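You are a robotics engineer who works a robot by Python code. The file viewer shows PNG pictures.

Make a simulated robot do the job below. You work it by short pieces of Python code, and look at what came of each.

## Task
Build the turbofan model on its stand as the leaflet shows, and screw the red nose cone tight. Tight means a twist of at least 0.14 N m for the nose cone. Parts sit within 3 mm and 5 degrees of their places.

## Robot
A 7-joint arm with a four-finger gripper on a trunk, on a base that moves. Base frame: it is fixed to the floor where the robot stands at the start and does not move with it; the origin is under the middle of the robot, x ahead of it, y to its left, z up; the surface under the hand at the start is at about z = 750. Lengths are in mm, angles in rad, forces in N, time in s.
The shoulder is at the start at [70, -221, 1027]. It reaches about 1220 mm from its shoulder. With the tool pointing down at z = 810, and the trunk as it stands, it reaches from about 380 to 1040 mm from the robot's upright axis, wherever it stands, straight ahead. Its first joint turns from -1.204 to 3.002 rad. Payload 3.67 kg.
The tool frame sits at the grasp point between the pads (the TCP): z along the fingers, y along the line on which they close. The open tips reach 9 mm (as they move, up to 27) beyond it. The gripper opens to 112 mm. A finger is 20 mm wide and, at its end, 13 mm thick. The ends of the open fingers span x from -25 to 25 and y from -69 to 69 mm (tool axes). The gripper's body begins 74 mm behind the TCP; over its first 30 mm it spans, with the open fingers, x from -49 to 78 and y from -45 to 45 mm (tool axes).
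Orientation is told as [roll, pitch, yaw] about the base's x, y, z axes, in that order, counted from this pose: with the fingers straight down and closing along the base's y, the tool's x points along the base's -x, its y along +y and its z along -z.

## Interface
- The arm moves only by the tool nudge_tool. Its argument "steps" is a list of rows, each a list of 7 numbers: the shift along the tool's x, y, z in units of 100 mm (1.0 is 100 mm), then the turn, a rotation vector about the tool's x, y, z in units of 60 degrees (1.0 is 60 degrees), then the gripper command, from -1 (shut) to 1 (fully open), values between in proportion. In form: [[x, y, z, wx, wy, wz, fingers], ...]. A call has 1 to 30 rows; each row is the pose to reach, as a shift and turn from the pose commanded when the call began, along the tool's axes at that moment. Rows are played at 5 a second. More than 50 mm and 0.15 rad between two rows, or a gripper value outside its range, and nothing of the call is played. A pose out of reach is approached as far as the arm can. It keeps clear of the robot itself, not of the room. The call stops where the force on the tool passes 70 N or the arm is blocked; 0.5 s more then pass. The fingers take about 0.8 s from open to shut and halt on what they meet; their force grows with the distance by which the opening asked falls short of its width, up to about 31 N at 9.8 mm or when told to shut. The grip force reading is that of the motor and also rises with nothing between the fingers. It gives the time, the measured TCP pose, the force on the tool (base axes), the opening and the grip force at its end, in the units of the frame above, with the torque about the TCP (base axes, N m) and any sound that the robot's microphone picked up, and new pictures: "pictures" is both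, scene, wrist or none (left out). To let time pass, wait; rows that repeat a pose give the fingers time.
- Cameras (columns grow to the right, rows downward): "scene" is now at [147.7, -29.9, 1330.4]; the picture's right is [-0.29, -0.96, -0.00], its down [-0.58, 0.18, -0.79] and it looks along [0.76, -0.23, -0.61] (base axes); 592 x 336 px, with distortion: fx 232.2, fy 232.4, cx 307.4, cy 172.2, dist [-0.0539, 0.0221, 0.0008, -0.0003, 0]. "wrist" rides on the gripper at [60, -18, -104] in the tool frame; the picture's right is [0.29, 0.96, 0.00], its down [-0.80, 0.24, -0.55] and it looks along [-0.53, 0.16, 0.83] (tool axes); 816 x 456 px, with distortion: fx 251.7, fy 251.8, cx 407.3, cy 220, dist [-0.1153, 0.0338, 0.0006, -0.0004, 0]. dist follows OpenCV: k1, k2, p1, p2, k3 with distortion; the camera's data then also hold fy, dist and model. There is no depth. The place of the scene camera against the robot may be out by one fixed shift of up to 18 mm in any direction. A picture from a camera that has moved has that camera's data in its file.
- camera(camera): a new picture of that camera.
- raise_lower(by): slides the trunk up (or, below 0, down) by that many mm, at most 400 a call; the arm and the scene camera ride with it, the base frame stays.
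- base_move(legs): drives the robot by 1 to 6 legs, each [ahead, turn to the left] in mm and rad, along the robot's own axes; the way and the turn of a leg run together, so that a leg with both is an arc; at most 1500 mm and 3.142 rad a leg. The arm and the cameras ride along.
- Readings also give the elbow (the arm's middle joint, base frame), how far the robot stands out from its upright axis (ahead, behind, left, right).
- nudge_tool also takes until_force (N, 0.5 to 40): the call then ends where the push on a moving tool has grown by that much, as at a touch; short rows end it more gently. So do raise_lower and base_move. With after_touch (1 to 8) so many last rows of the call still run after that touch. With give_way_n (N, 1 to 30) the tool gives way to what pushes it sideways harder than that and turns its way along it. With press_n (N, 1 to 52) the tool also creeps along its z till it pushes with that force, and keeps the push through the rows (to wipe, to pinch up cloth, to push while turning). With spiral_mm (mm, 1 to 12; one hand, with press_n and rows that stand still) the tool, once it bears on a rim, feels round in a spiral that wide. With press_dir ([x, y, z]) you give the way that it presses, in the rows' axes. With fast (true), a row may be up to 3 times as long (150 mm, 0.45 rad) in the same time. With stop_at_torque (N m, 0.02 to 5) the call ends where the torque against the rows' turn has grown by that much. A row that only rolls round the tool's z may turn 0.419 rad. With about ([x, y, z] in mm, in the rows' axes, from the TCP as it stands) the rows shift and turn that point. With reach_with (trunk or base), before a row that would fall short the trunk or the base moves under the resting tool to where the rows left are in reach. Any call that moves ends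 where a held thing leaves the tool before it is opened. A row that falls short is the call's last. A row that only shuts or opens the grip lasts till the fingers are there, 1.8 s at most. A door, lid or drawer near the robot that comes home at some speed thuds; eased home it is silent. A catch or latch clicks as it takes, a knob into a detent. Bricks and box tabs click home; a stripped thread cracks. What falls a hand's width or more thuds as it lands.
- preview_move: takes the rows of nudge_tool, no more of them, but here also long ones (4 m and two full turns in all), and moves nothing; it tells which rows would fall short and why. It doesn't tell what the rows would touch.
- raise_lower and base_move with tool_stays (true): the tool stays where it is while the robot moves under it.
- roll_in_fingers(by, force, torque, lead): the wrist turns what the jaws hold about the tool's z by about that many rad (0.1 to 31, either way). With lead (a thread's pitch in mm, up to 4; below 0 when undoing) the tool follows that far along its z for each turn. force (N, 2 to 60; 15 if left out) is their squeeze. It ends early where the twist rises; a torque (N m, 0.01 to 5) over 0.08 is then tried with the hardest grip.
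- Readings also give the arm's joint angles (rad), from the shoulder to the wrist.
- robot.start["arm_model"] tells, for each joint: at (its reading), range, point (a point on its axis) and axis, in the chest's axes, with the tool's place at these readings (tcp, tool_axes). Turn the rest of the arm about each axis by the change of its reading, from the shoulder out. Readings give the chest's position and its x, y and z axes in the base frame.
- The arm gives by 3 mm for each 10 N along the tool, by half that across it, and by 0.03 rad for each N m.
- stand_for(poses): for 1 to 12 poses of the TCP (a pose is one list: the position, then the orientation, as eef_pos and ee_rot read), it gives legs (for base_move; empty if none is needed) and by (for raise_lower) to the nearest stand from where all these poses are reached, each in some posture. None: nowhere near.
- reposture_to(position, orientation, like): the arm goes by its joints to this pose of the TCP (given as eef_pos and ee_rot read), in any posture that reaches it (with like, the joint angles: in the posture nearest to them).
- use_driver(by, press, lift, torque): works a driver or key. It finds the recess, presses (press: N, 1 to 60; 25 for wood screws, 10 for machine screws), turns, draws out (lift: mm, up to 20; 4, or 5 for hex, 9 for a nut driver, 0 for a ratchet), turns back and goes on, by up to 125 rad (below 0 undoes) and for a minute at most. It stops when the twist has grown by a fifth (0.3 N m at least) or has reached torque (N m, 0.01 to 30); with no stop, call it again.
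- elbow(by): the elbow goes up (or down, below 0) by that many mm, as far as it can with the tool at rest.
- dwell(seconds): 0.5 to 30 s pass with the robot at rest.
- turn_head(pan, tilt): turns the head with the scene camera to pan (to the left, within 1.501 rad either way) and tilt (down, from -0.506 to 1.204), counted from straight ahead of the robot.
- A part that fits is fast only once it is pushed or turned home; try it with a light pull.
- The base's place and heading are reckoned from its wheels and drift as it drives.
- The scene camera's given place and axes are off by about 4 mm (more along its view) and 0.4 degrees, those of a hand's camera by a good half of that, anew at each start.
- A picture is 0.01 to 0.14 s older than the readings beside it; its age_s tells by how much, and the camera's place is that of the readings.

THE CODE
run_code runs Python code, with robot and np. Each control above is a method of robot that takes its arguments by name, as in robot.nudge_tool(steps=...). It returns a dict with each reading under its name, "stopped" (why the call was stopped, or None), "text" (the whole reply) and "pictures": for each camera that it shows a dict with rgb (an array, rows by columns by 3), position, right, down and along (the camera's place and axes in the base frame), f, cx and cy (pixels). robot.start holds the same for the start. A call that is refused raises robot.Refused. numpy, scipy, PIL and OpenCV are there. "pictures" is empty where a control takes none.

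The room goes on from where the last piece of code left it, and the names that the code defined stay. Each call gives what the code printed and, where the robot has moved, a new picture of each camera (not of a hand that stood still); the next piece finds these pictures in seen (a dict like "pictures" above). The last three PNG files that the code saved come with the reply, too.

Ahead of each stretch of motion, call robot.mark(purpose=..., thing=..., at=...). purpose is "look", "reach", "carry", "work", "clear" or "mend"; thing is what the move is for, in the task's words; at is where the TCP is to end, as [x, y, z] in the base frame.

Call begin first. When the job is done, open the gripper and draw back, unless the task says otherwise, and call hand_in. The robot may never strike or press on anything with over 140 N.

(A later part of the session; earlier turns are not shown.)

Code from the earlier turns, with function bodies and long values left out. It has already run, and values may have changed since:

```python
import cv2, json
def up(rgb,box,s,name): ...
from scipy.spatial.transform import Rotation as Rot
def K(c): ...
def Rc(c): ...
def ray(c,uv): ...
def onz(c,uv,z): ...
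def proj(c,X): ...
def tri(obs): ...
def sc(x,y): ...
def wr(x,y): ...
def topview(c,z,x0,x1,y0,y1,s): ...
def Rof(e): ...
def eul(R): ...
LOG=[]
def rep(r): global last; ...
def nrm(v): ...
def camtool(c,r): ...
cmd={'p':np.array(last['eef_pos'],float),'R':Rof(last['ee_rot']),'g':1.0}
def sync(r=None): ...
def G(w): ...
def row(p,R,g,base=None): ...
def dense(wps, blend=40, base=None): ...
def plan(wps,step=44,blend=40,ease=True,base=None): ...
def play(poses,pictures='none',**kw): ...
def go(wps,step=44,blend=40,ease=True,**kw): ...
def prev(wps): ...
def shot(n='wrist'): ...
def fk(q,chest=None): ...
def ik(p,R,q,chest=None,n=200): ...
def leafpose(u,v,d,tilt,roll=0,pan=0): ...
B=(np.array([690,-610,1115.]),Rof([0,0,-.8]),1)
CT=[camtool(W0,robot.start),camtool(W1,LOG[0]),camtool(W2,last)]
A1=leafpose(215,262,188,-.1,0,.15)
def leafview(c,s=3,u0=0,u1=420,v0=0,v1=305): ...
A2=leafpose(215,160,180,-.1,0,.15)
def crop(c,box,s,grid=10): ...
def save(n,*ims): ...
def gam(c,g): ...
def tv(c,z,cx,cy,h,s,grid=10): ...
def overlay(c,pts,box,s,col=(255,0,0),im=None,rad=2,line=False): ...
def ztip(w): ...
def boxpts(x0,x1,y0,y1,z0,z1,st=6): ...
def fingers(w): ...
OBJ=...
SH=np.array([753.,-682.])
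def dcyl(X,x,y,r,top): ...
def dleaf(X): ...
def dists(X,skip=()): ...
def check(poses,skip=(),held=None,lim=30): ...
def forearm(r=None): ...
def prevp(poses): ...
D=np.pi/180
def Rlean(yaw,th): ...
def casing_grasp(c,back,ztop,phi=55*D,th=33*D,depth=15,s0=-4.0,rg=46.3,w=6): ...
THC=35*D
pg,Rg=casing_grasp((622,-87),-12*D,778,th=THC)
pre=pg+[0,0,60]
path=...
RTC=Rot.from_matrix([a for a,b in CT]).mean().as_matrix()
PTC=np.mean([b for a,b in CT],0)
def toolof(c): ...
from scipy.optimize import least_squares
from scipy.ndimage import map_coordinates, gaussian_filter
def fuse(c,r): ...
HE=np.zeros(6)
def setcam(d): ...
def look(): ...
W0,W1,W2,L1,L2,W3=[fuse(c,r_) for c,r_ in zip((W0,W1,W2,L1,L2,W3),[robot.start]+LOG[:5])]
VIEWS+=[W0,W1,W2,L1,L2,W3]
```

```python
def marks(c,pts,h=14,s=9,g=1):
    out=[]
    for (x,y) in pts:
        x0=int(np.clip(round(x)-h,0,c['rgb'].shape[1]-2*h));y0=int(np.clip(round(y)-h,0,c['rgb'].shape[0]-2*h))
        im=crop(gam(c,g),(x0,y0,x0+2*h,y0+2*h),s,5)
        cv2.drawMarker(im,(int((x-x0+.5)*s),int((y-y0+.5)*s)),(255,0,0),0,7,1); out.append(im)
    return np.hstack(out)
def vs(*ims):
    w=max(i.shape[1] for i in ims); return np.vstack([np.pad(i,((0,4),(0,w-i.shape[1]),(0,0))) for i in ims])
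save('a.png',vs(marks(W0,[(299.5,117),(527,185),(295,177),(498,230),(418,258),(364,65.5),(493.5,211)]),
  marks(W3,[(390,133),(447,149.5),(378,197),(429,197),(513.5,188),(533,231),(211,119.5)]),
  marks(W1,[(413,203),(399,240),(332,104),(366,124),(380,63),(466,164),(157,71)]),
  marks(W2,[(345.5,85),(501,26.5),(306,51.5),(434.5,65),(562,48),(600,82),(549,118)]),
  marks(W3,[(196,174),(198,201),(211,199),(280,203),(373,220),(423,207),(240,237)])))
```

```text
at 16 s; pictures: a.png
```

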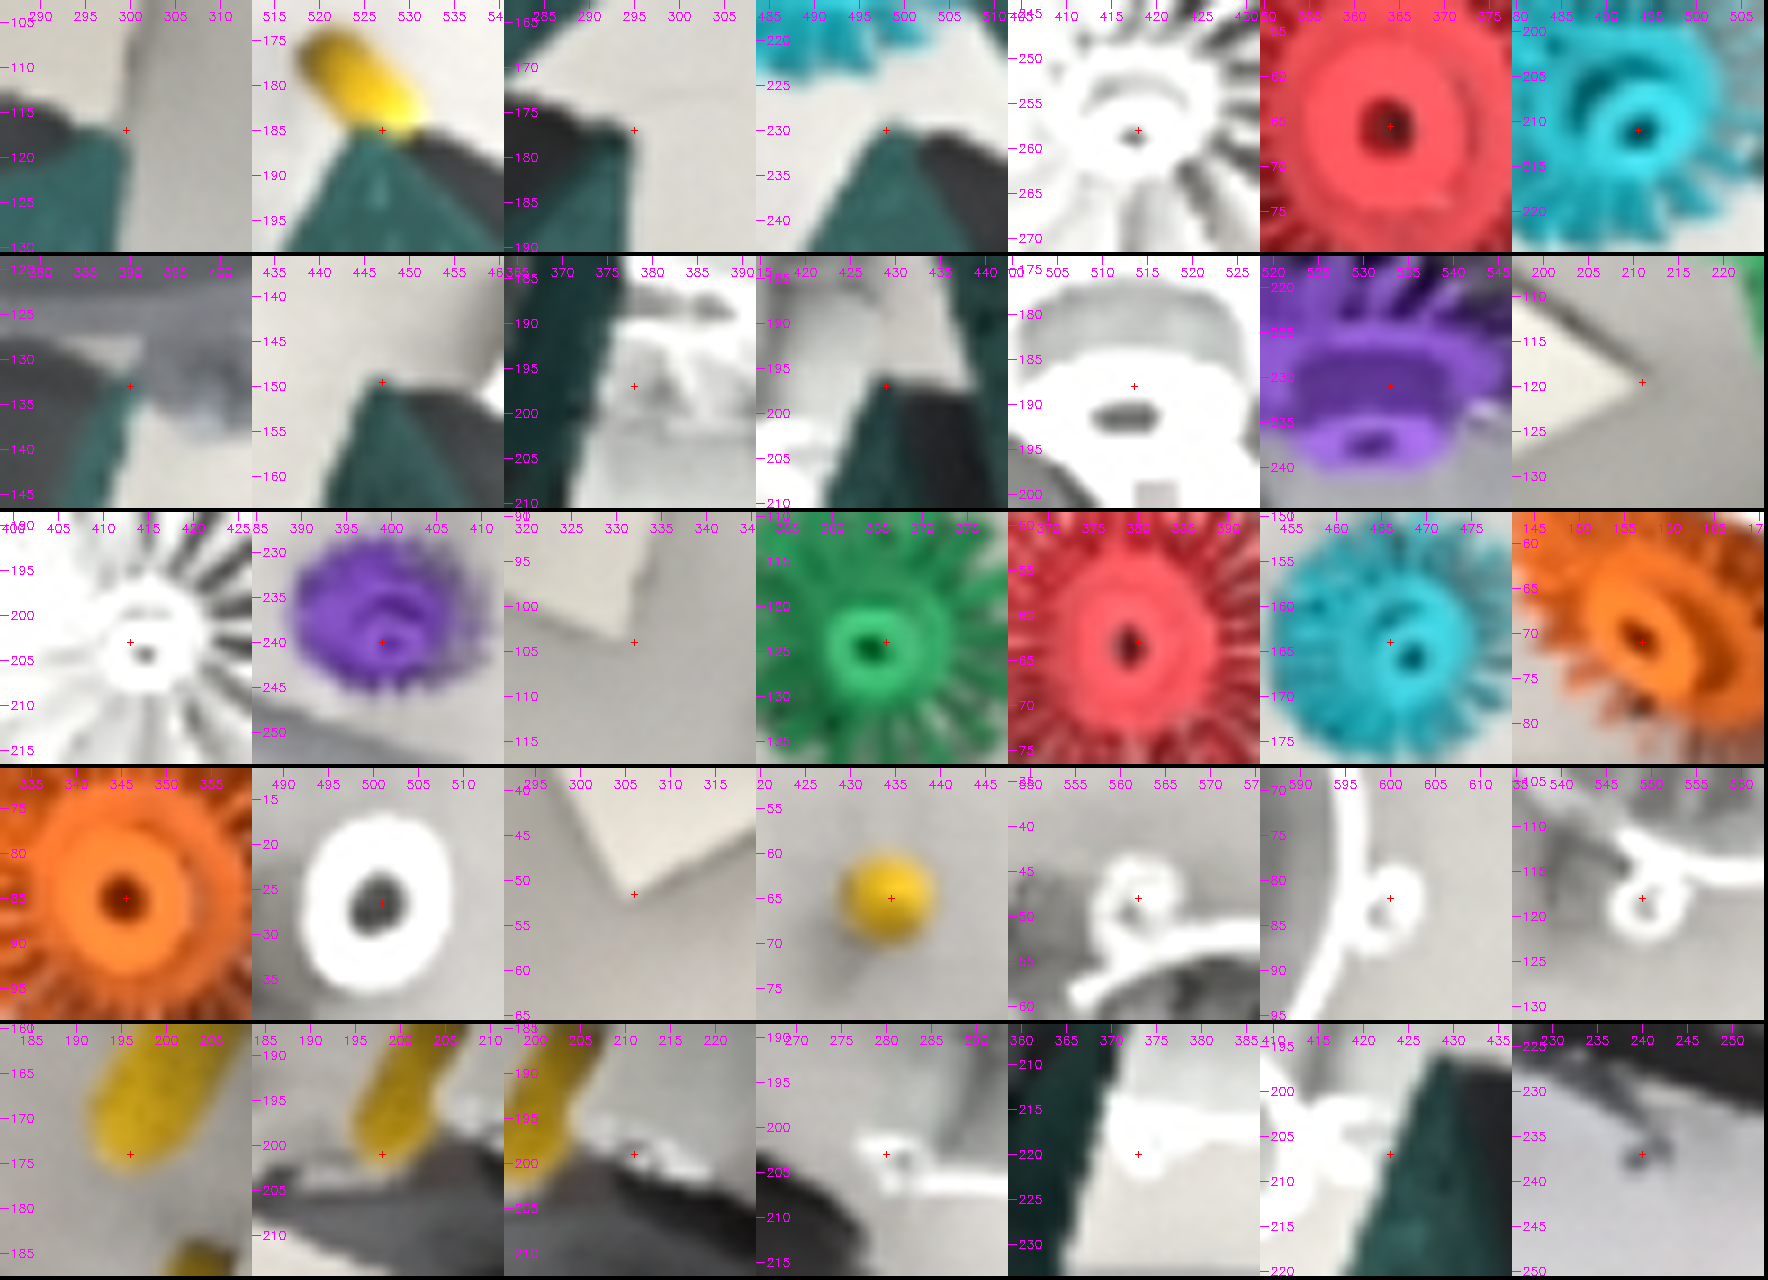

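```python
OBS={'pegR':[(W3,(281.2,63)),(W0,(397.3,157.8))],'pegL':[(W3,(444.7,12.5)),(W0,(451.8,187))],'pegB':[(W3,(399.7,131)),(W0,(402.8,207.2))],
'ring':[(W3,(375.2,44.5)),(W0,(418.8,176.8)),(W1,(414.8,140.3))],
'green':[(W3,(253.3,122.5)),(W0,(345,156.8)),(W1,(364.3,124.7))],
'fan':[(W3,(512.6,191.5)),(W0,(417.6,258.7)),(W1,(414.7,204.3))],
'purple':[(W3,(531.2,237.4)),(W1,(399.8,240))],
'foot':[(W3,(211,119.5)),(W1,(331,104))],
'red':[(W0,(363.6,65.7)),(W1,(379,63.4))],'teal':[(W0,(493.8,211.2)),(W1,(468.5,165.8))],
'orange':[(W1,(156.6,70.6)),(W2,(345.2,85.2))],'sleeve':[(W2,(500.6,26.8)),(W3,(210.8,198.6))],
'wRpeg':[(W2,(562,48.5)),(W3,(280.5,203))],
'lugL':[(W2,(411,136.5)),(W0,(87,166.5))],'lugB':[(W2,(398.7,184)),(W0,(62,191))],
'corner':[(W2,(434,172)),(W0,(126,202))],
'bl1':[(W2,(435.5,116.5)),(W0,(119,167))],'bl2':[(W2,(478,145.5)),(W0,(162,213))],
'w1':[(L2,(701,131)),(W0,(428.5,70))],'w2':[(L2,(670,178)),(W0,(438,135))],'w3':[(L2,(784,132)),(W0,(493,103))],
'tip':[(W2,(371.6,246)),(W1,(19,166))]}
FP=[((299.8,116.3),(526,184),112),((294.8,177),(498,229),112),((390.2,131),(446.5,149.2),29.5)]
def camfrom(p,R,he,c=W0):
    M=R@Rot.from_rotvec(he[3:]).as_matrix()@RTC
    d={k:c[k] for k in('f','fy','cx','cy','dist')}; d['position']=p+R@(PTC+he[:3]); d['right'],d['down'],d['along']=M.T; return d
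def ba():
    names=list(OBS); vw=[]
    for n in names:
        for c,_ in OBS[n]:
            if not any(c is v for v in vw): vw.append(c)
    X0=np.array([tri(OBS[n])[0] for n in names]); F0=np.array([[25,56,9],[-5,56,9],[25,15,26.]])
    def un(x): return x[:6]*[1,1,1,.001,.001,.001],x[6:6+6*len(vw)].reshape(-1,6),x[6+6*len(vw):-9].reshape(-1,3),x[-9:].reshape(3,3)
    def res(x):
        he,dv,X,F=un(x); cs=[camfrom(v['tp']+d[:3],Rot.from_rotvec(d[3:]/1000).as_matrix()@v['tR'],he) for v,d in zip(vw,dv)]
        o=[x[:3]/2,x[3:6]/4,(dv/[.45,.45,.45,1,1,1]).ravel()]
        for n,Xi in zip(names,X):
            for c,uv in OBS[n]:
                o.append((proj(cs[[v is c for v in vw].index(True)],Xi)-uv)/.5)
        ct=camfrom(np.zeros(3),np.eye(3),he)
        for (a,b,w),f in zip(FP,F): o+=[(proj(ct,f*[1,-1,1])-a)/.7,(proj(ct,f)-b)/.7]
        o.append(((F-F0)/[[1.5,1.5,1.5],[1.5,1.5,1.5],[1.5,1.5,4]]).ravel())
        return np.concatenate(o)
    s=least_squares(res,np.r_[np.zeros(6+6*len(vw)),X0.ravel(),F0.ravel()],loss='soft_l1',f_scale=2)
    he,dv,X,F=un(s.x); sd=np.sqrt(np.diag(np.linalg.inv(s.jac.T@s.jac)))[:6]
    print('HE',s.x[:6],'sd',sd,'cost',s.cost,len(s.fun)-len(s.x));print(dv);print(F)
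    for n,Xi in zip(names,X): print(n,Xi,end='; ')
    return he,dict(zip(names,X))
he,PT=ba()
```

```text
HE [-0.5  0.3 -1.3 -4.4 -5.5  0.2] sd [0.9 0.4 1.1 2.  2.1 1.4] cost 17.29575693577561 40
[[-0.2  0.  -0.1 -0.1  0.1  0.3]
 [-0.  -0.2  0.1  0.   0.1 -1.3]
 [ 0.1  0.2  0.2  0.  -0.1  0.5]
 [-0.   0.1 -0.1  0.2 -0.2  0.3]
 [ 0.2 -0.  -0.  -0.1 -0.1 -0.3]]
[[25.8 56.2  8.5]
 [-4.7 56.5  9.3]
 [25.  15.8 28.3]]
pegR [ 598.7 -129.4  778.8]; pegL [623.2 -26.5 778.5]; pegB [684.4 -95.3 777. ]; ring [629.1 -82.3 753.4]; green [ 619.2 -210.   778.5]; fan [790.2 -33.1 782.1]; purple [926.7 -36.3 778. ]; foot [ 600.3 -299.2  752.6]; red [ 484.8 -208.2  777.2]; teal [643.1  64.8 780. ]; orange [ 624.  -682.9  778.9]; sleeve [ 665.9 -442.5  796.3]; wRpeg [ 736.9 -360.6  779.3]; lugL [ 746.4 -629.4  792.8]; lugB [ 815.3 -693.5  789.3]; corner [ 835.  -627.5  764.5]; bl1 [ 734.2 -579.5  794.1]; bl2 [ 816.2 -534.4  790.7]; w1 [ 464.8 -122.7  779.5]; w2 [545.1 -80.5 780.4]; w3 [476.4 -20.2 780.3]; tip [ 756.7 -682.4 1035.9];
at 16 s; pictures: none, as the robot has not moved
```

```python
HE[:]=he
for v in VIEWS: setcam(v)
def circ(c,r,a0=0,a1=360,n=40):
    a=np.linspace(a0,a1,n)*D; return np.c_[c[0]+r*np.cos(a),c[1]+r*np.sin(a),np.full(n,c[2])]
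def edges(c,X,Xo,pol,rng=3,ch=None,thr=2.0,sig=.7):
    # X curve points, Xo points just outside; pol +1: brighter outside, -1 darker outside, 0 any
    key='_g%s'%(str(ch),)
    if key not in c:
        im=c['rgb'].astype(float); c[key]=gaussian_filter(im.mean(2) if ch is None else im@np.array(ch,float),sig)
    g=c[key]; uv=proj(c,X); t=np.gradient(uv,axis=0); n=np.c_[t[:,1],-t[:,0]]; n/=np.linalg.norm(n,axis=1,keepdims=True)+1e-9
    n*=np.sign(((proj(c,Xo)-uv)*n).sum(1))[:,None]
    s=np.arange(-rng-.5,rng+.51,.25); Q=uv[:,None]+n[:,None]*s[None,:,None]
    I=map_coordinates(g,[Q[...,1],Q[...,0]],order=3,mode='nearest',prefilter=False); dI=(I[:,4:]-I[:,:-4]); s2=s[2:-2]
    sc_=dI*pol if pol else abs(dI); k=(sc_*np.exp(-.5*(s2/(1.5*rng))**2)).argmax(1); ii=np.arange(len(k))
    ok=(sc_[ii,k]>thr)&(k>0)&(k<len(s2)-1)&(uv[:,0]>2)&(uv[:,0]<g.shape[1]-3)&(uv[:,1]>2)&(uv[:,1]<g.shape[0]-3)
    return uv+n*s2[k][:,None],n,ok
def fitm(model,x0,cams,sig0=None,rngs=(4,2.5,1.5),verbose=True):
    # model(x)-> list of (camidx,X,Xout,pol,ch)
    x=np.array(x0,float);x0=x.copy()
    for rg in rngs:
        E=[edges(cams[m[0]],m[1],m[2],m[3],rg,m[4] if len(m)>4 else None) for m in model(x)]
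        def res(y):
            o=[((proj(cams[m[0]],m[1])-e[0])*e[1]).sum(1)[e[2]]/.4 for m,e in zip(model(y),E)]
            if sig0 is not None: o.append((y-x0)/np.array(sig0))
            return np.concatenate(o)
        s=least_squares(res,x,loss='cauchy',f_scale=1.5);x=s.x
    sd=np.sqrt(np.diag(np.linalg.pinv(s.jac.T@s.jac)))
    if verbose: print('fit',np.round(x,2).tolist(),'sd',np.round(sd,2).tolist(),'med res',round(np.median(abs(s.fun))*.4,2),'n',[int(e[2].sum()) for e in E])
    return x
def show(c,curves,box,s,g=1,col=(255,0,0)):
    im=crop(gam(c,g),box,s)
    for X in curves: overlay(c,X,box,s,col,im,rad=1)
    return im
def arc(ci,c,r,a0,a1,pol,n=40,ch=None): return (ci,circ(c,r,a0,a1,n),circ(c,r+.5,a0,a1,n),pol,ch)
def m1(x):
    cx,cy,ri,ro,zr,r1,r2,bk=x; c=(cx,cy,778.5)
    o=[arc(0,c,ri,bk-118,bk+115,1,60),arc(0,c,ro,bk-95,bk-20,1,30),arc(0,c,ro,bk+15,bk+60,1,20),arc(0,(cx,cy,zr),r2,0,360,-1,50),arc(0,(cx,cy,zr),r1,-130,0,1,20),arc(0,(cx,cy,zr),r1,60,200,-1,20)]
    return o
x=fitm(m1,[629.4,-82.5,46,49,755,12.5,16,-13],[W3],[5,5,5,5,5,5,5,.1])
lugs=lambda c,bk,z,r=56:[np.array([c[0]+r*np.cos((bk+a)*D),c[1]+r*np.sin((bk+a)*D),z]) for a in(-110,0,110)]
save('a.png',show(W3,[m[1] for m in m1(x)]+[circ(l,8) for l in lugs(x,-13.1,778.5)]+[circ(l,3,n=16) for l in lugs(x,-13.1,778.5)],(260,0,480,150),7,.8))
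```

```text
fit [629.7, -82.24, 45.96, 50.37, 755.2, 12.86, 17.53, -13.0] sd [0.06, 0.05, 0.05, 0.08, 0.13, 0.1, 0.05, 0.1] med res 0.13 n [60, 14, 20, 50, 20, 11]
at 16 s; pictures: a.png
```

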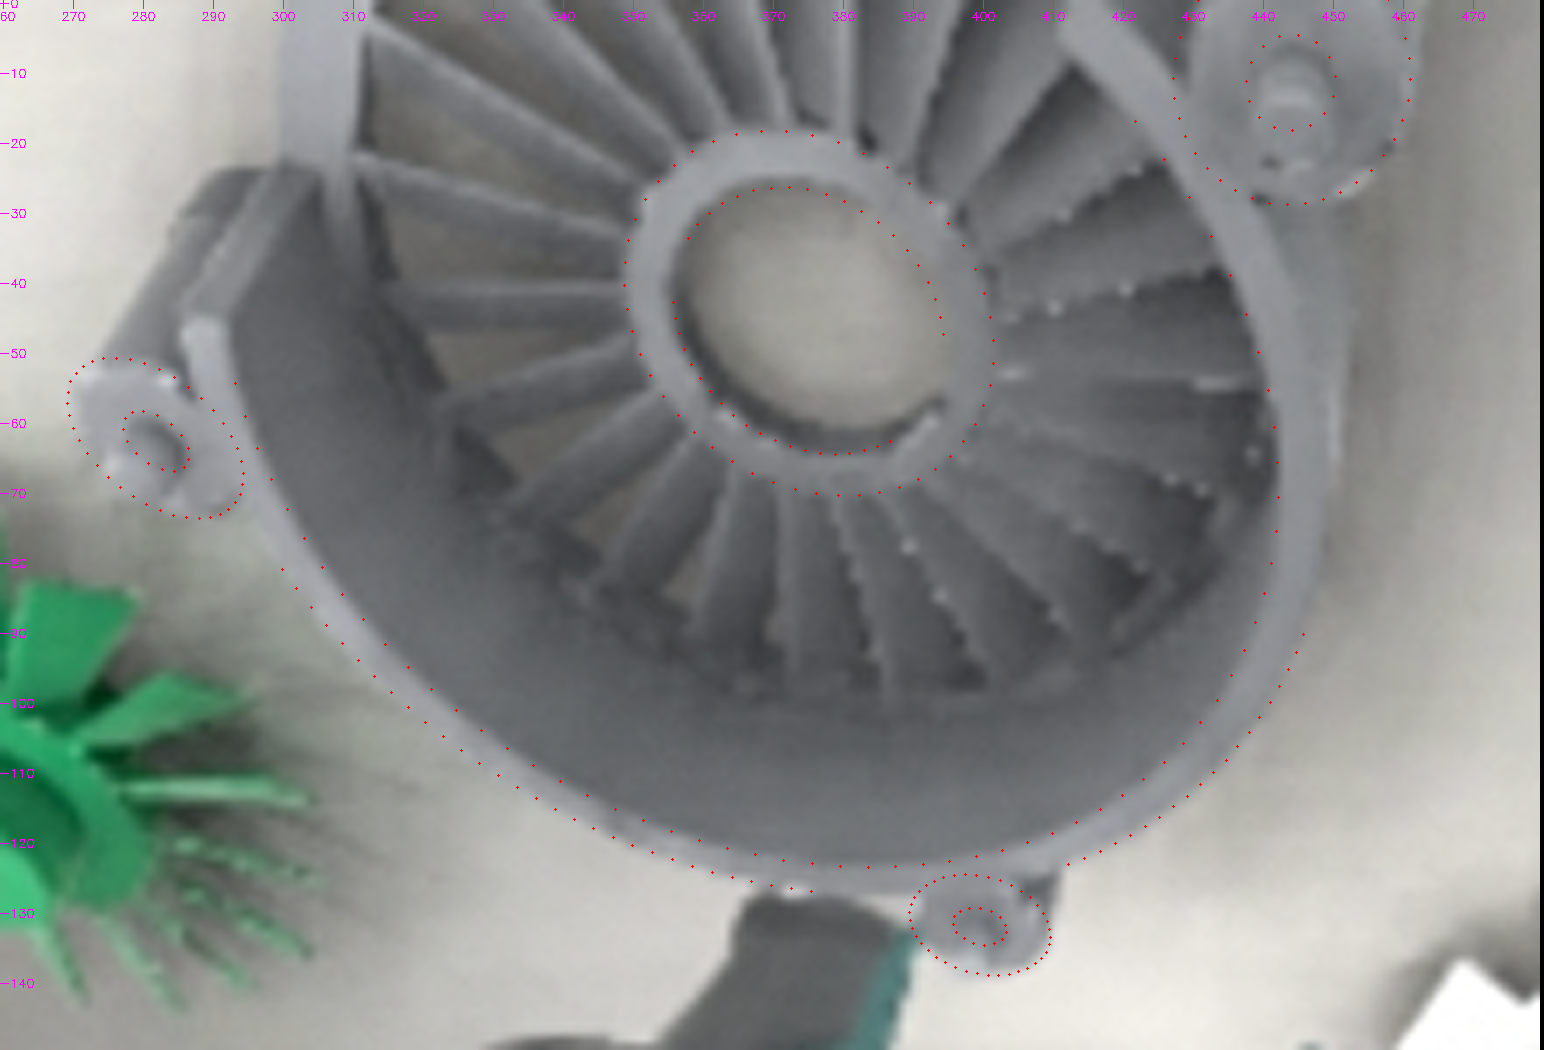

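```python
def syncv(v): cmd['p'],cmd['R']=v['tp'].copy(),v['tR'].copy()
syncv(W3)
pg,Rg=casing_grasp((629.7,-82.2),-13.1*D,778.5,th=THC,rg=46.5)
path=plan([(pg+[0,0,25],Rg,G(26),10),(pg,Rg,G(20))],step=25)
check(path,skip=('greyM',))
robot.mark(purpose='reach',thing='first grey casing',at=pg.tolist())
r=play(path+[(pg,Rg,-1)])
W4=look(); print(W4['tp']-pg,Rot.from_matrix(W4['tR']@Rg.T).as_rotvec()*1000)
save('a.png',crop(gam(W4,.8),(160,20,520,260),4))
```

```text
clear: {'table': (14, 3.0), 'fan': (28, 3.0)} wrist-shoulder 609 633 rows 4
t 18.5 pos [665.3, -52.4, 800.2] rot [0.002, -0.612, -0.842] F [-0.2, 0.7, -0.1] T [0.05, 0.01, 0.03] w 6.5 gf 29.7 stop None
   q [1.787, 0.173, 0.737, 1.923, -1.991, -1.292, 2.719] elbow [581.3, -287.9, 1333.4] chest z 1247.9
    {"joints allow a turn about the tool's z of": [0.873, -5.934]}
[-0.8 -0.4  0.6] [ 1.  -3.   0.3]
at 19 s; pictures: scene, wrist, a.png
```

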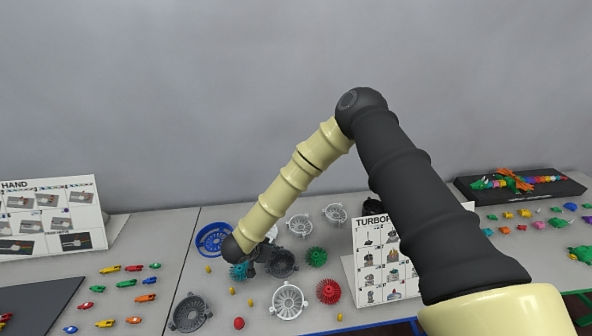

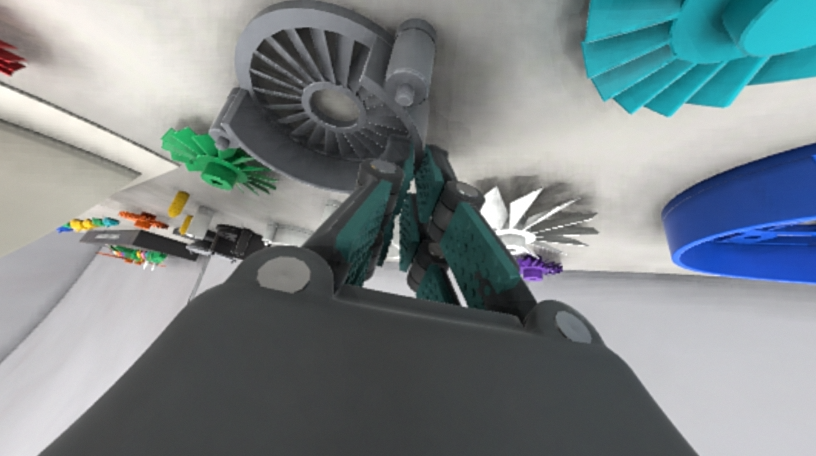

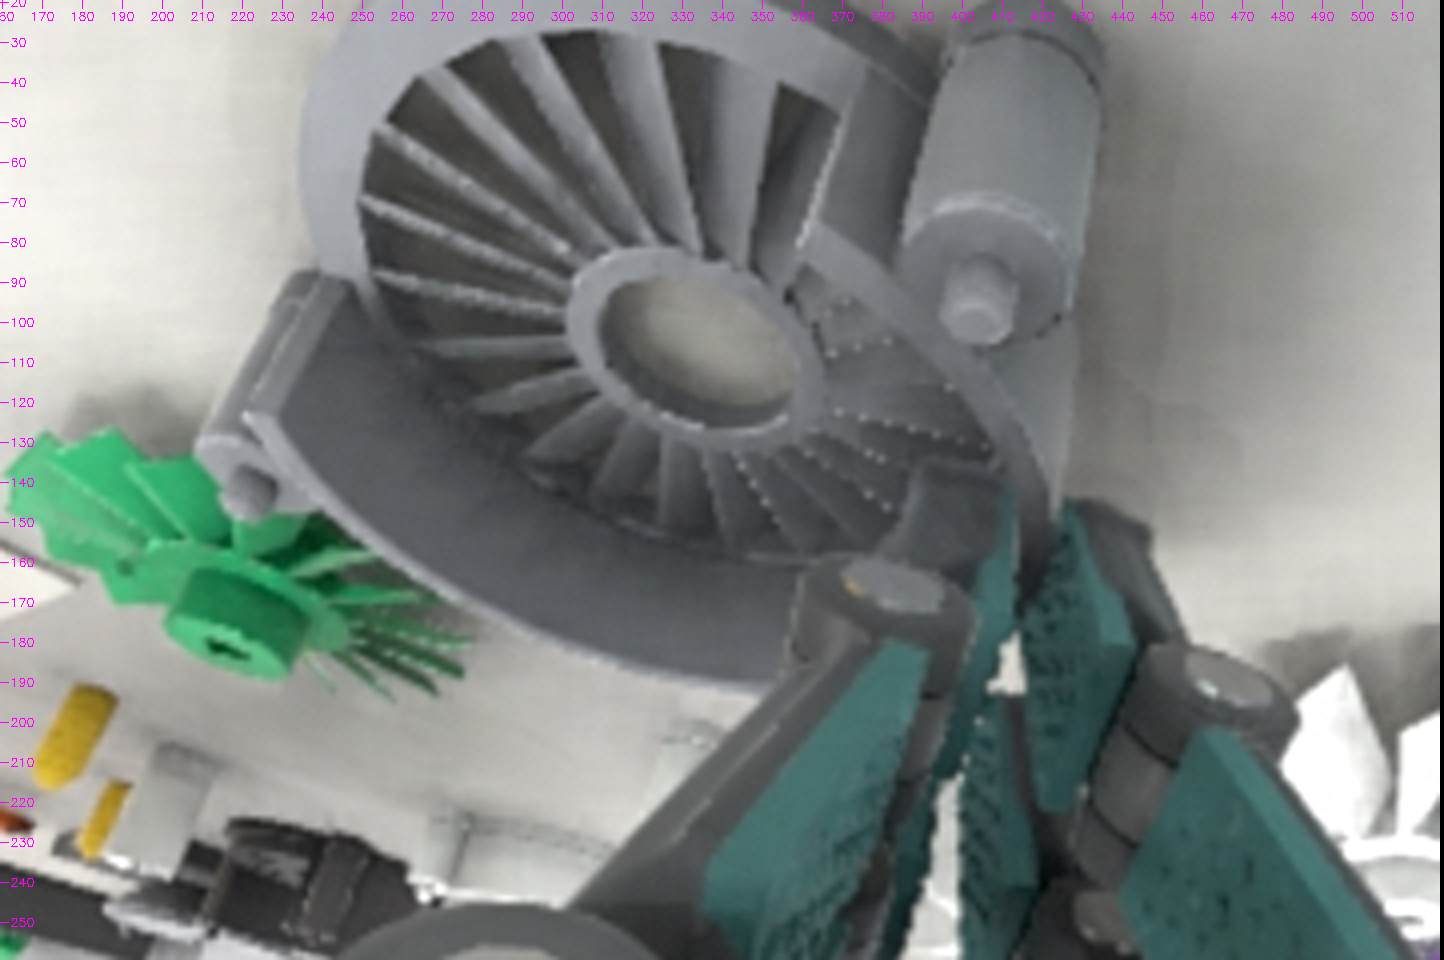

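```python
CS=dict(H=28.,ri=46.,ro=49.5,zr=4.8,r1=13.1,r2=17.5,rw=43.,zw=4.8,RL=56.,rl=7.4,rp=2.0,hp=4.)
def xf(x):  # x: px,py,pz,yaw(deg),tiltx,tilty(deg) -> R,t
    return Rot.from_rotvec([x[4]*D,x[5]*D,0]).as_matrix()@Rot.from_rotvec([0,0,x[3]*D]).as_matrix(),np.array(x[:3])
def place(ms,x):
    R,t=xf(x); return [(m[0],m[1]@R.T+t,m[2]@R.T+t,*m[3:]) for m in ms]
def lugc(a,z,S=CS): return (S['RL']*np.cos(a*D),S['RL']*np.sin(a*D),z)
def cas_held(ci,S=CS):
    H=S['H']
    return [arc(ci,(0,0,H),S['ri'],-118,-12,1,40),arc(ci,(0,0,H),S['ri'],75,115,0,16),arc(ci,(0,0,H),S['ro'],-95,-20,0,25),
      arc(ci,(0,0,S['zr']),S['r2'],110,380,-1,45),arc(ci,(0,0,S['zr']),S['r1'],-150,30,1,25),
      arc(ci,(0,0,S['zw']),S['rw'],135,235,1,30),arc(ci,(0,0,S['zw']),S['ro'],130,232,0,30),
      arc(ci,lugc(110,H,S),S['rl'],20,215,0,24),arc(ci,lugc(110,H+S['hp'],S),S['rp'],0,360,0,16),arc(ci,lugc(-110,H,S),S['rl'],-190,-40,0,12)]
x4=[629.7,-82.2,750.5,-13.1,0,0]
save('a.png',show(W4,[m[1] for m in place(cas_held(0),x4)],(200,0,460,200),7,.8))
x4=fitm(lambda x:place(cas_held(0),x),x4,[W4],[5,5,5,5,3,3],rngs=(6,4,2.5,1.5))
save('b.png',show(W4,[m[1] for m in place(cas_held(0),x4)],(200,0,460,200),7,.8))
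```

```text
fit [627.85, -82.41, 752.76, -13.0, -0.46, 0.82] sd [0.04, 0.13, 0.11, 0.09, 0.08, 0.08] med res 0.37 n [39, 13, 20, 41, 25, 28, 27, 23, 6, 11]
at 19 s; pictures: a.png, b.png
```

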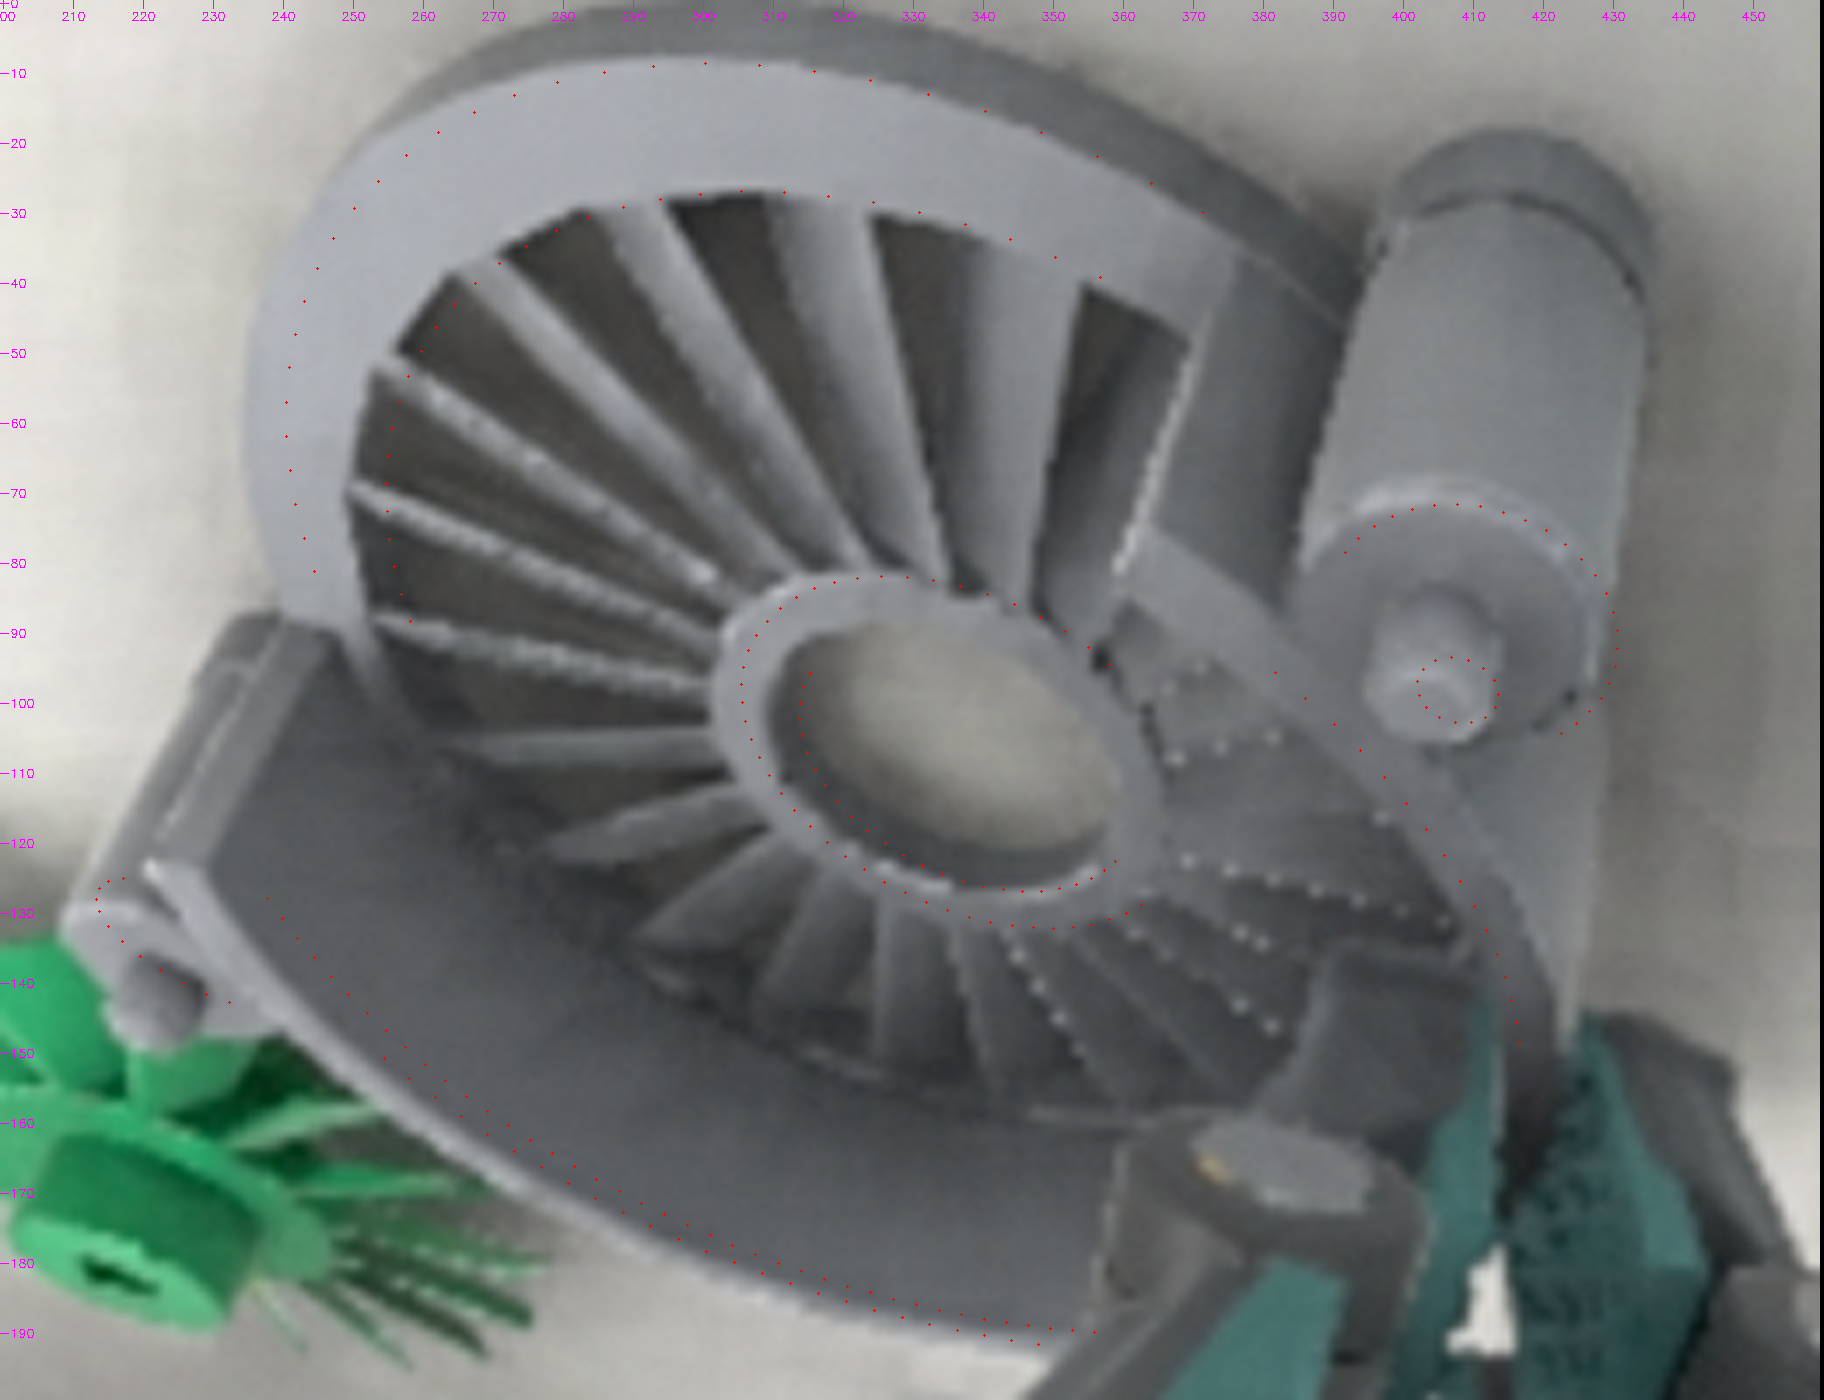

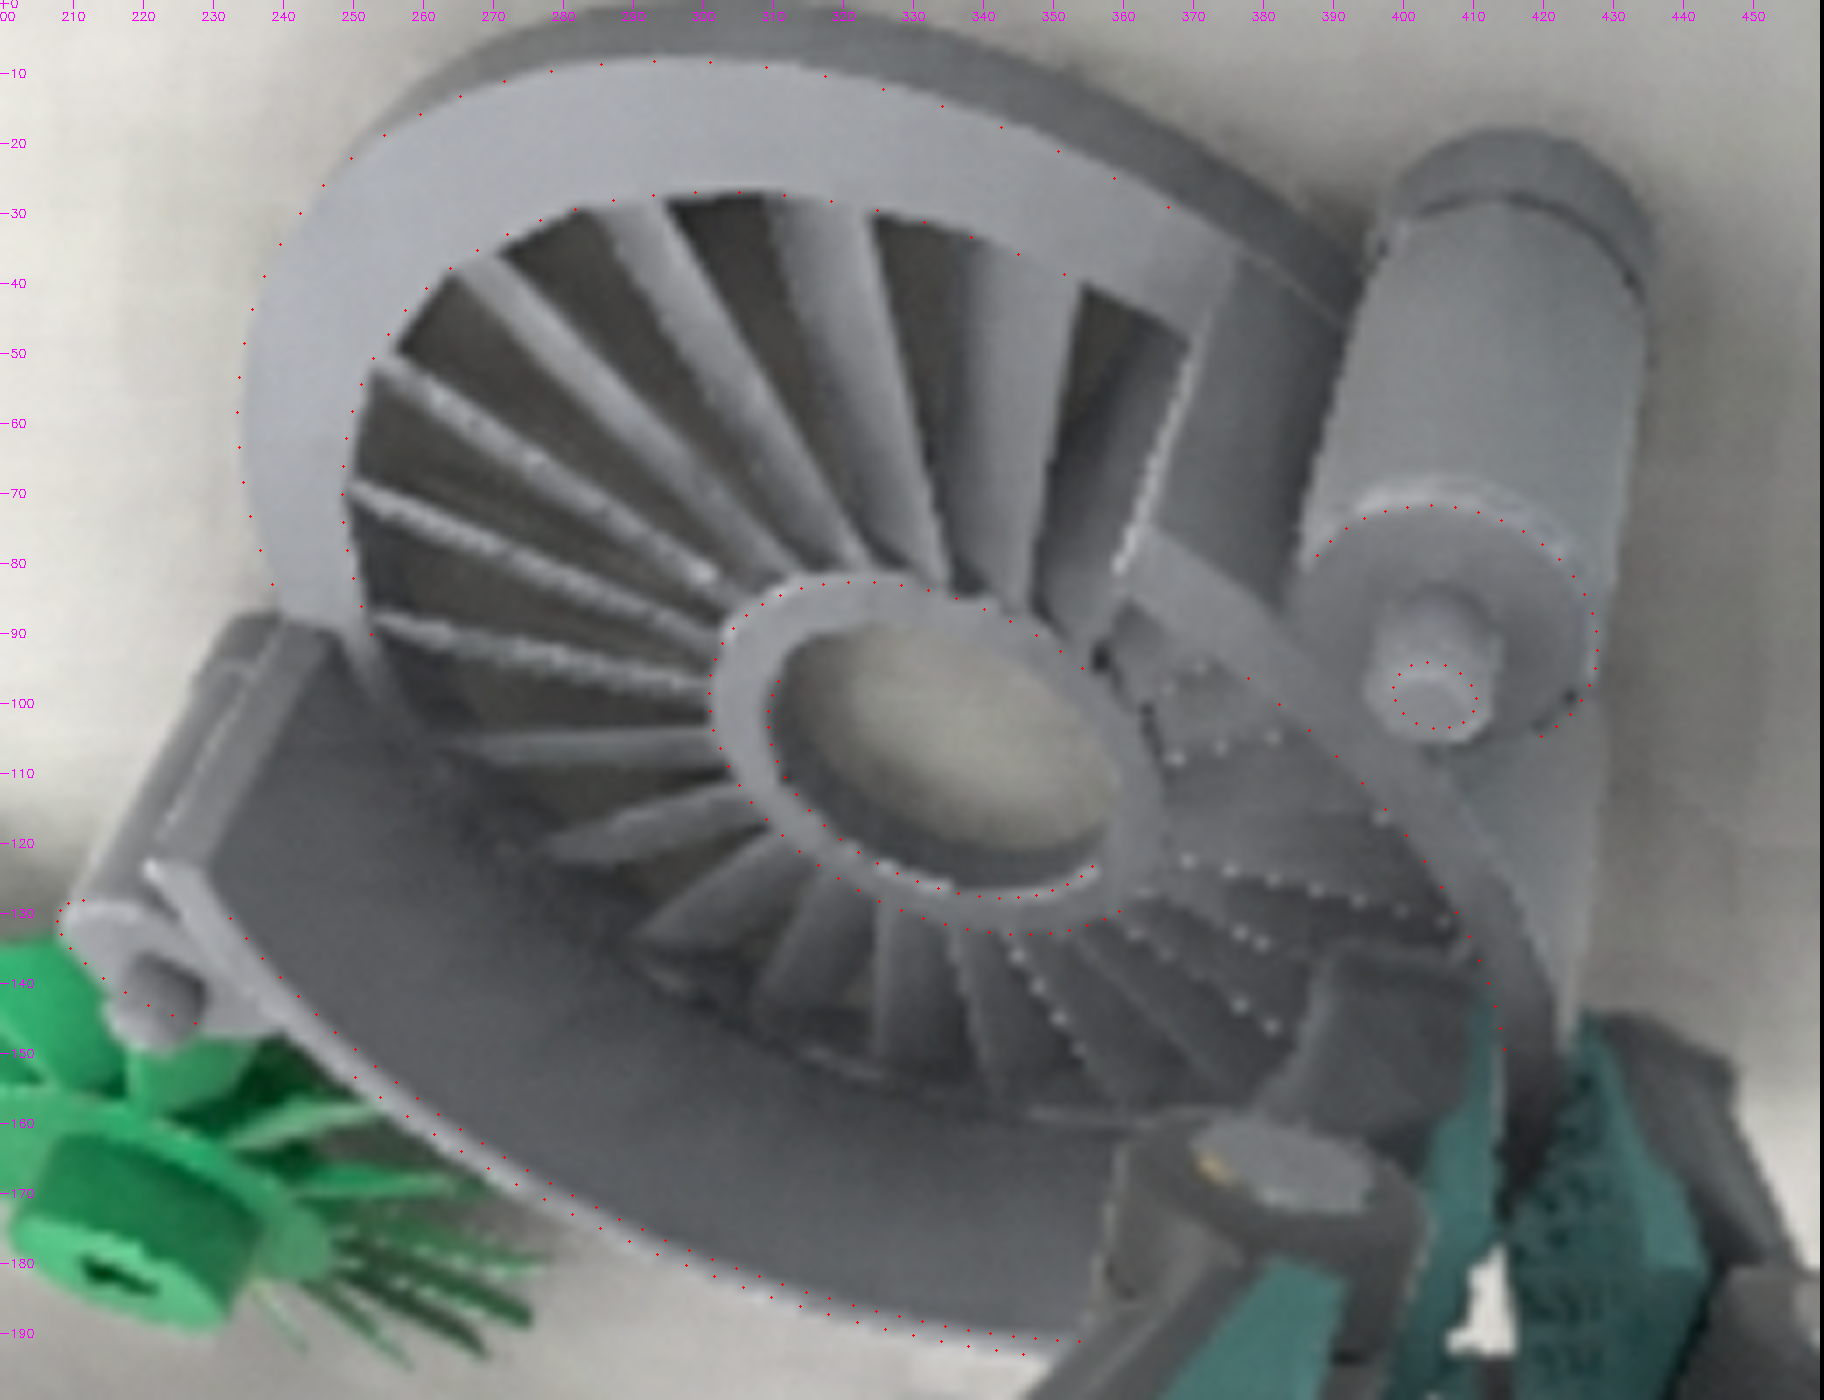

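```python
keys=['H','ri','ro','zr','r1','r2','rw','RL','rl','hp','rp']
def cas_pre(ci,S=CS):
    H=S['H']
    return [arc(ci,(0,0,H),S['ri'],-118,115,1,60),arc(ci,(0,0,H),S['ro'],-95,-25,1,25),arc(ci,(0,0,H),S['ro'],15,60,1,20),arc(ci,(0,0,S['zr']),S['r2'],0,360,-1,50),arc(ci,(0,0,S['zr']),S['r1'],-140,0,1,20),
       arc(ci,lugc(110,H,S),S['rl'],20,160,0,14),arc(ci,lugc(-110,H,S),S['rl'],-190,-150,1,6),arc(ci,lugc(0,H,S),S['rl'],-40,60,1,12)]
def mj(x):
    S=dict(CS);S.update(zip(keys,x[10:]));S['zw']=S['zr']
    return place(cas_pre(0,S),[*x[:4],0,0])+place(cas_held(1,S),x[4:10])
xj=fitm(mj,[629.7,-82.2,750.5,-13.1,*x4]+[CS[k] for k in keys],[W3,W4],[3,3,.5,3,3,3,3,3,3,3,1,.3,1,1,1,1,1,1,1,1,1],rngs=(2.5,1.5,1.5))
CS.update(zip(keys,xj[10:]));CS['zw']=CS['zr'];print({k:round(v,2) for k,v in CS.items()})
x4=xj[4:10]
def inhand(v,x):
    R,t=xf(x); return v['tR'].T@R, v['tR'].T@(t-v['tp'])
def toolfor(h,t,yaw,tilt=(0,0)):
    Ro=xf([0,0,0,yaw,*tilt])[0]; R=Ro@h[0].T; return np.array(t)-R@h[1],R
def objof(v,h):
    R=v['tR']@h[0]; t=v['tp']+v['tR']@h[1]; z=R[:,2]; ax=np.cross([0,0,1],z); tv_=ax/ max(np.linalg.norm(ax),1e-9)*np.arccos(np.clip(z[2],-1,1))
    Rz=Rot.from_rotvec(tv_).as_matrix().T@R
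    return np.array([*t,np.arctan2(Rz[1,0],Rz[0,0])/D,tv_[0]/D,tv_[1]/D])
HH=inhand(W4,x4);print(HH[1])
save('a.png',show(W4,[m[1] for m in place(cas_held(0),x4)],(200,0,460,200),6,.8))
print('base',*tri([(W2,(387.2,158)),(W1,(163,133))]))
for z in (790,792,794): print(z,onz(W2,[(387.2,157.7),(411,136.5),(398.7,184),(356,158)],z).round(1).tolist())
```

```text
fit [629.89, -82.21, 750.46, -12.73, 628.34, -84.12, 751.53, -13.49, -1.45, 1.05, 28.32, 45.84, 49.91, 4.09, 13.26, 17.71, 42.97, 55.64, 7.58, 4.43, 2.7] sd [0.28, 0.44, 0.46, 0.12, 0.25, 0.49, 0.47, 0.11, 0.11, 0.09, 0.62, 0.21, 0.24, 0.71, 0.09, 0.09, 0.21, 0.28, 0.08, 0.14, 0.07] med res 0.23 n [60, 12, 20, 49, 20, 7, 5, 11, 40, 14, 22, 43, 25, 29, 28, 22, 15, 12]
{'H': np.float64(28.32), 'ri': np.float64(45.84), 'ro': np.float64(49.91), 'zr': np.float64(4.09), 'r1': np.float64(13.26), 'r2': np.float64(17.71), 'rw': np.float64(42.97), 'zw': np.float64(4.09), 'RL': np.float64(55.64), 'rl': np.float64(7.58), 'rp': np.float64(2.7), 'hp': np.float64(4.43)}
[ 28.2 -48.1  39.8]
base [ 756.6 -682.5  802.6] [array([0.4, 0.4]), array([-0.2, -0.4])]
790 [[758.7, -685.7, 790.0], [746.1, -630.4, 790.0], [813.7, -693.9, 790.0], [731.6, -734.7, 790.0]]
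792 [[758.2, -685.2, 792.0], [745.6, -630.1, 792.0], [812.9, -693.4, 792.0], [731.1, -734.0, 792.0]]
794 [[757.6, -684.7, 794.0], [745.1, -629.9, 794.0], [812.1, -692.8, 794.0], [730.7, -733.2, 794.0]]
at 19 s; pictures: a.png
```

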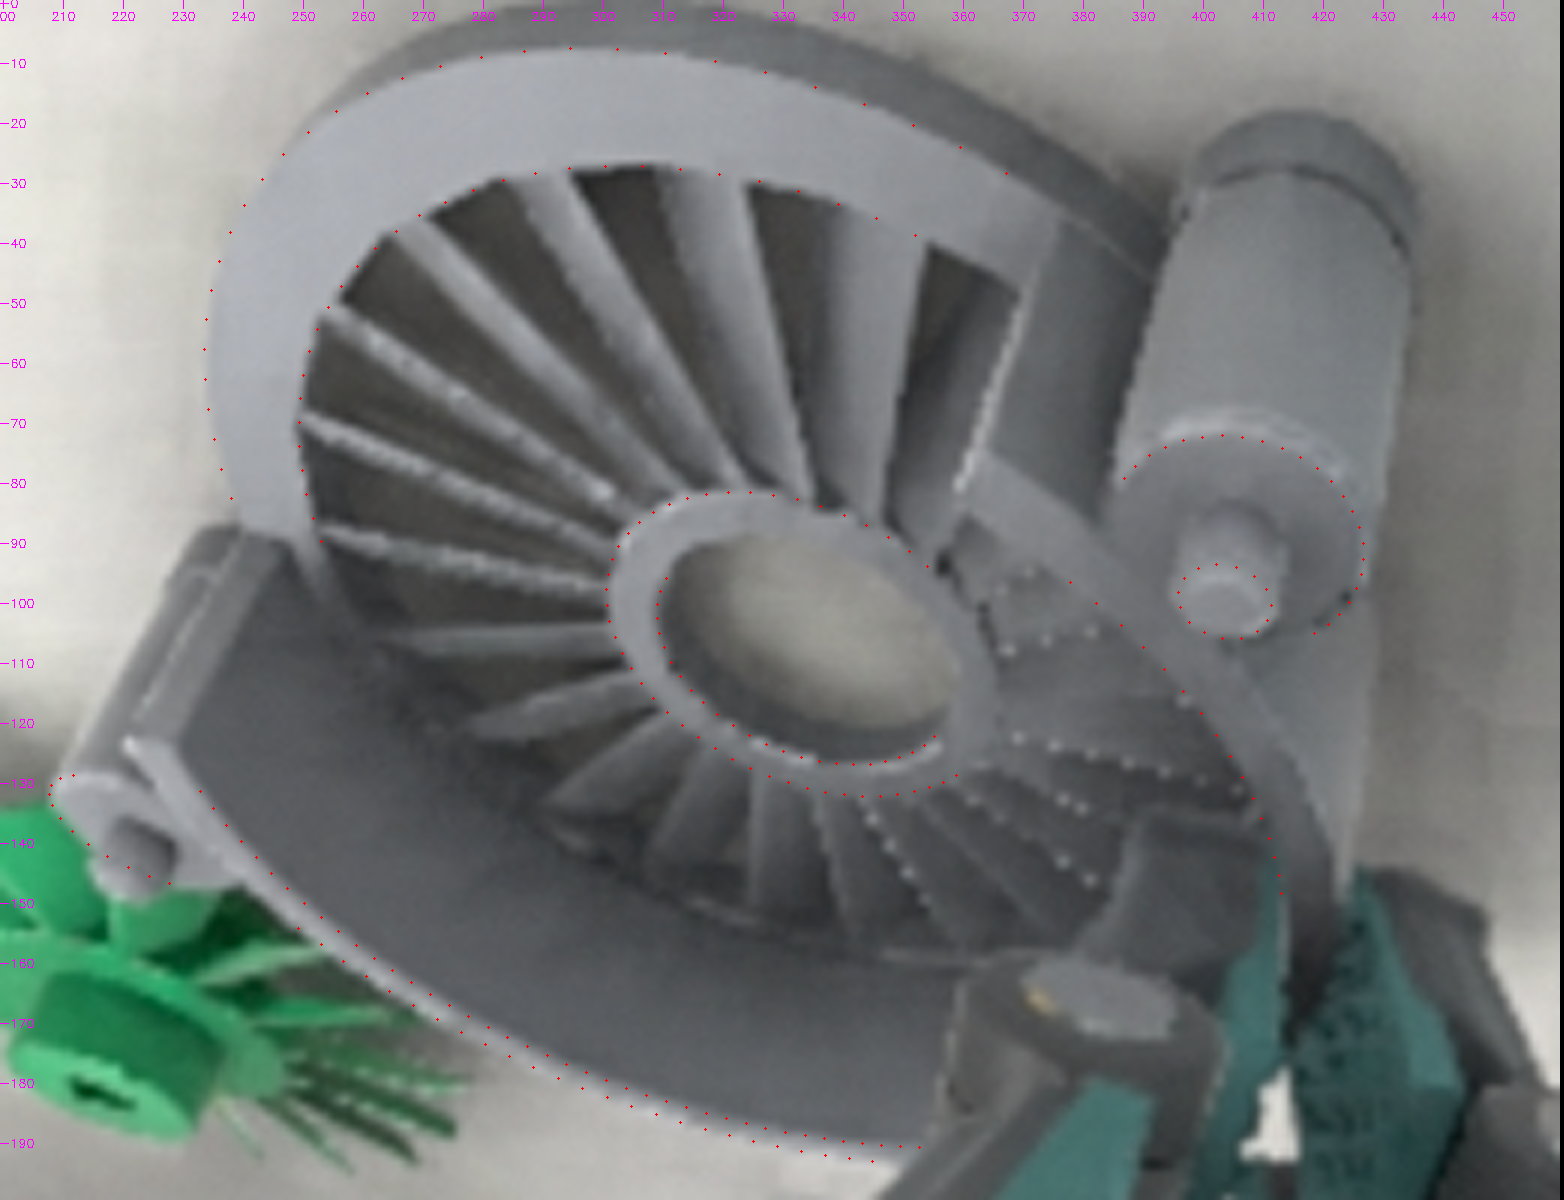

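```python
SH[:]=[757,-683.3]; BK=-8.8
del OBJ['greyM']
def heldpts(h,r=63,H=33,rin=0):
    X=np.vstack([circ((0,0,z),rr,0,360,36) for z in(0,H/2,H) for rr in(r,)]); return X@h[0].T+h[1]
syncv(W4)
pa,Ra=toolfor(HH,[*SH,1062],BK)
path=plan([(cmd['p']+[0,0,90],None,-1,40),((770,-330,1125),Ra,-1,150),(pa+[0,40,15],Ra,-1,30),(pa,Ra,-1)])
check(path[2:],held=heldpts(HH),lim=60);prevp(path)
```

```text
clear: {'shaft': (36, 13.7)} wrist-shoulder 572 715 rows 17
every row is in reach
at 19 s; pictures: scene, wrist
```

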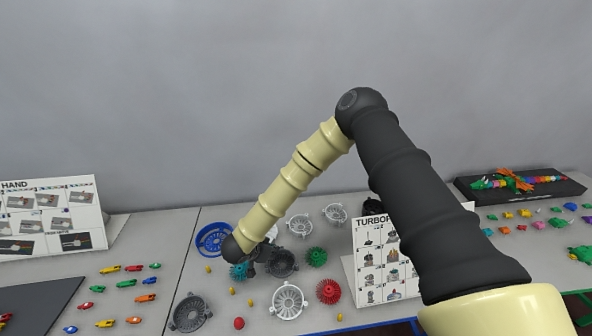

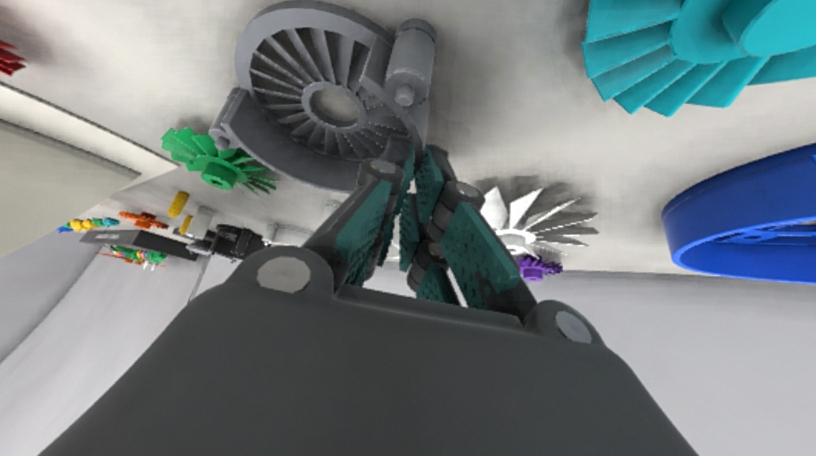

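```python
robot.mark(purpose='carry',thing='first grey casing',at=pa.tolist())
r=play(path)
W5=look();print(forearm())
x5=fitm(lambda x:place(cas_held(0),x),objof(W5,HH),[W5],[3,3,3,3,3,3],rngs=(4,2.5,1.5));print(objof(W5,HH))
save('a.png',show(W5,[m[1] for m in place(cas_held(0),x5)]+[np.linspace([*SH,800],[*SH,1038],40)],(200,0,460,200),6,.8))
```

```text
t 23.5 pos [788.3, -652.3, 1112.1] rot [0.043, -0.608, -0.784] F [0.2, -0.5, -0.9] T [-0.02, -0.01, 0.01] w 6.5 gf 30.0 stop None
   q [2.468, 1.141, 0.483, 1.707, -1.868, -1.052, 1.342] elbow [242.0, -685.9, 1408.7] chest z 1248.0
    {"joints allow a turn about the tool's z of": [1.745, -4.363]}
(255, 236)
fit [755.64, -686.1, 1061.5, -8.94, -0.27, 0.14] sd [0.04, 0.14, 0.11, 0.12, 0.08, 0.08] med res 0.25 n [38, 14, 24, 32, 15, 16, 28, 23, 15, 9]
[ 755.7 -685.8 1061.5   -8.9    0.    -0.2]
at 24 s; pictures: scene, wrist, a.png
```

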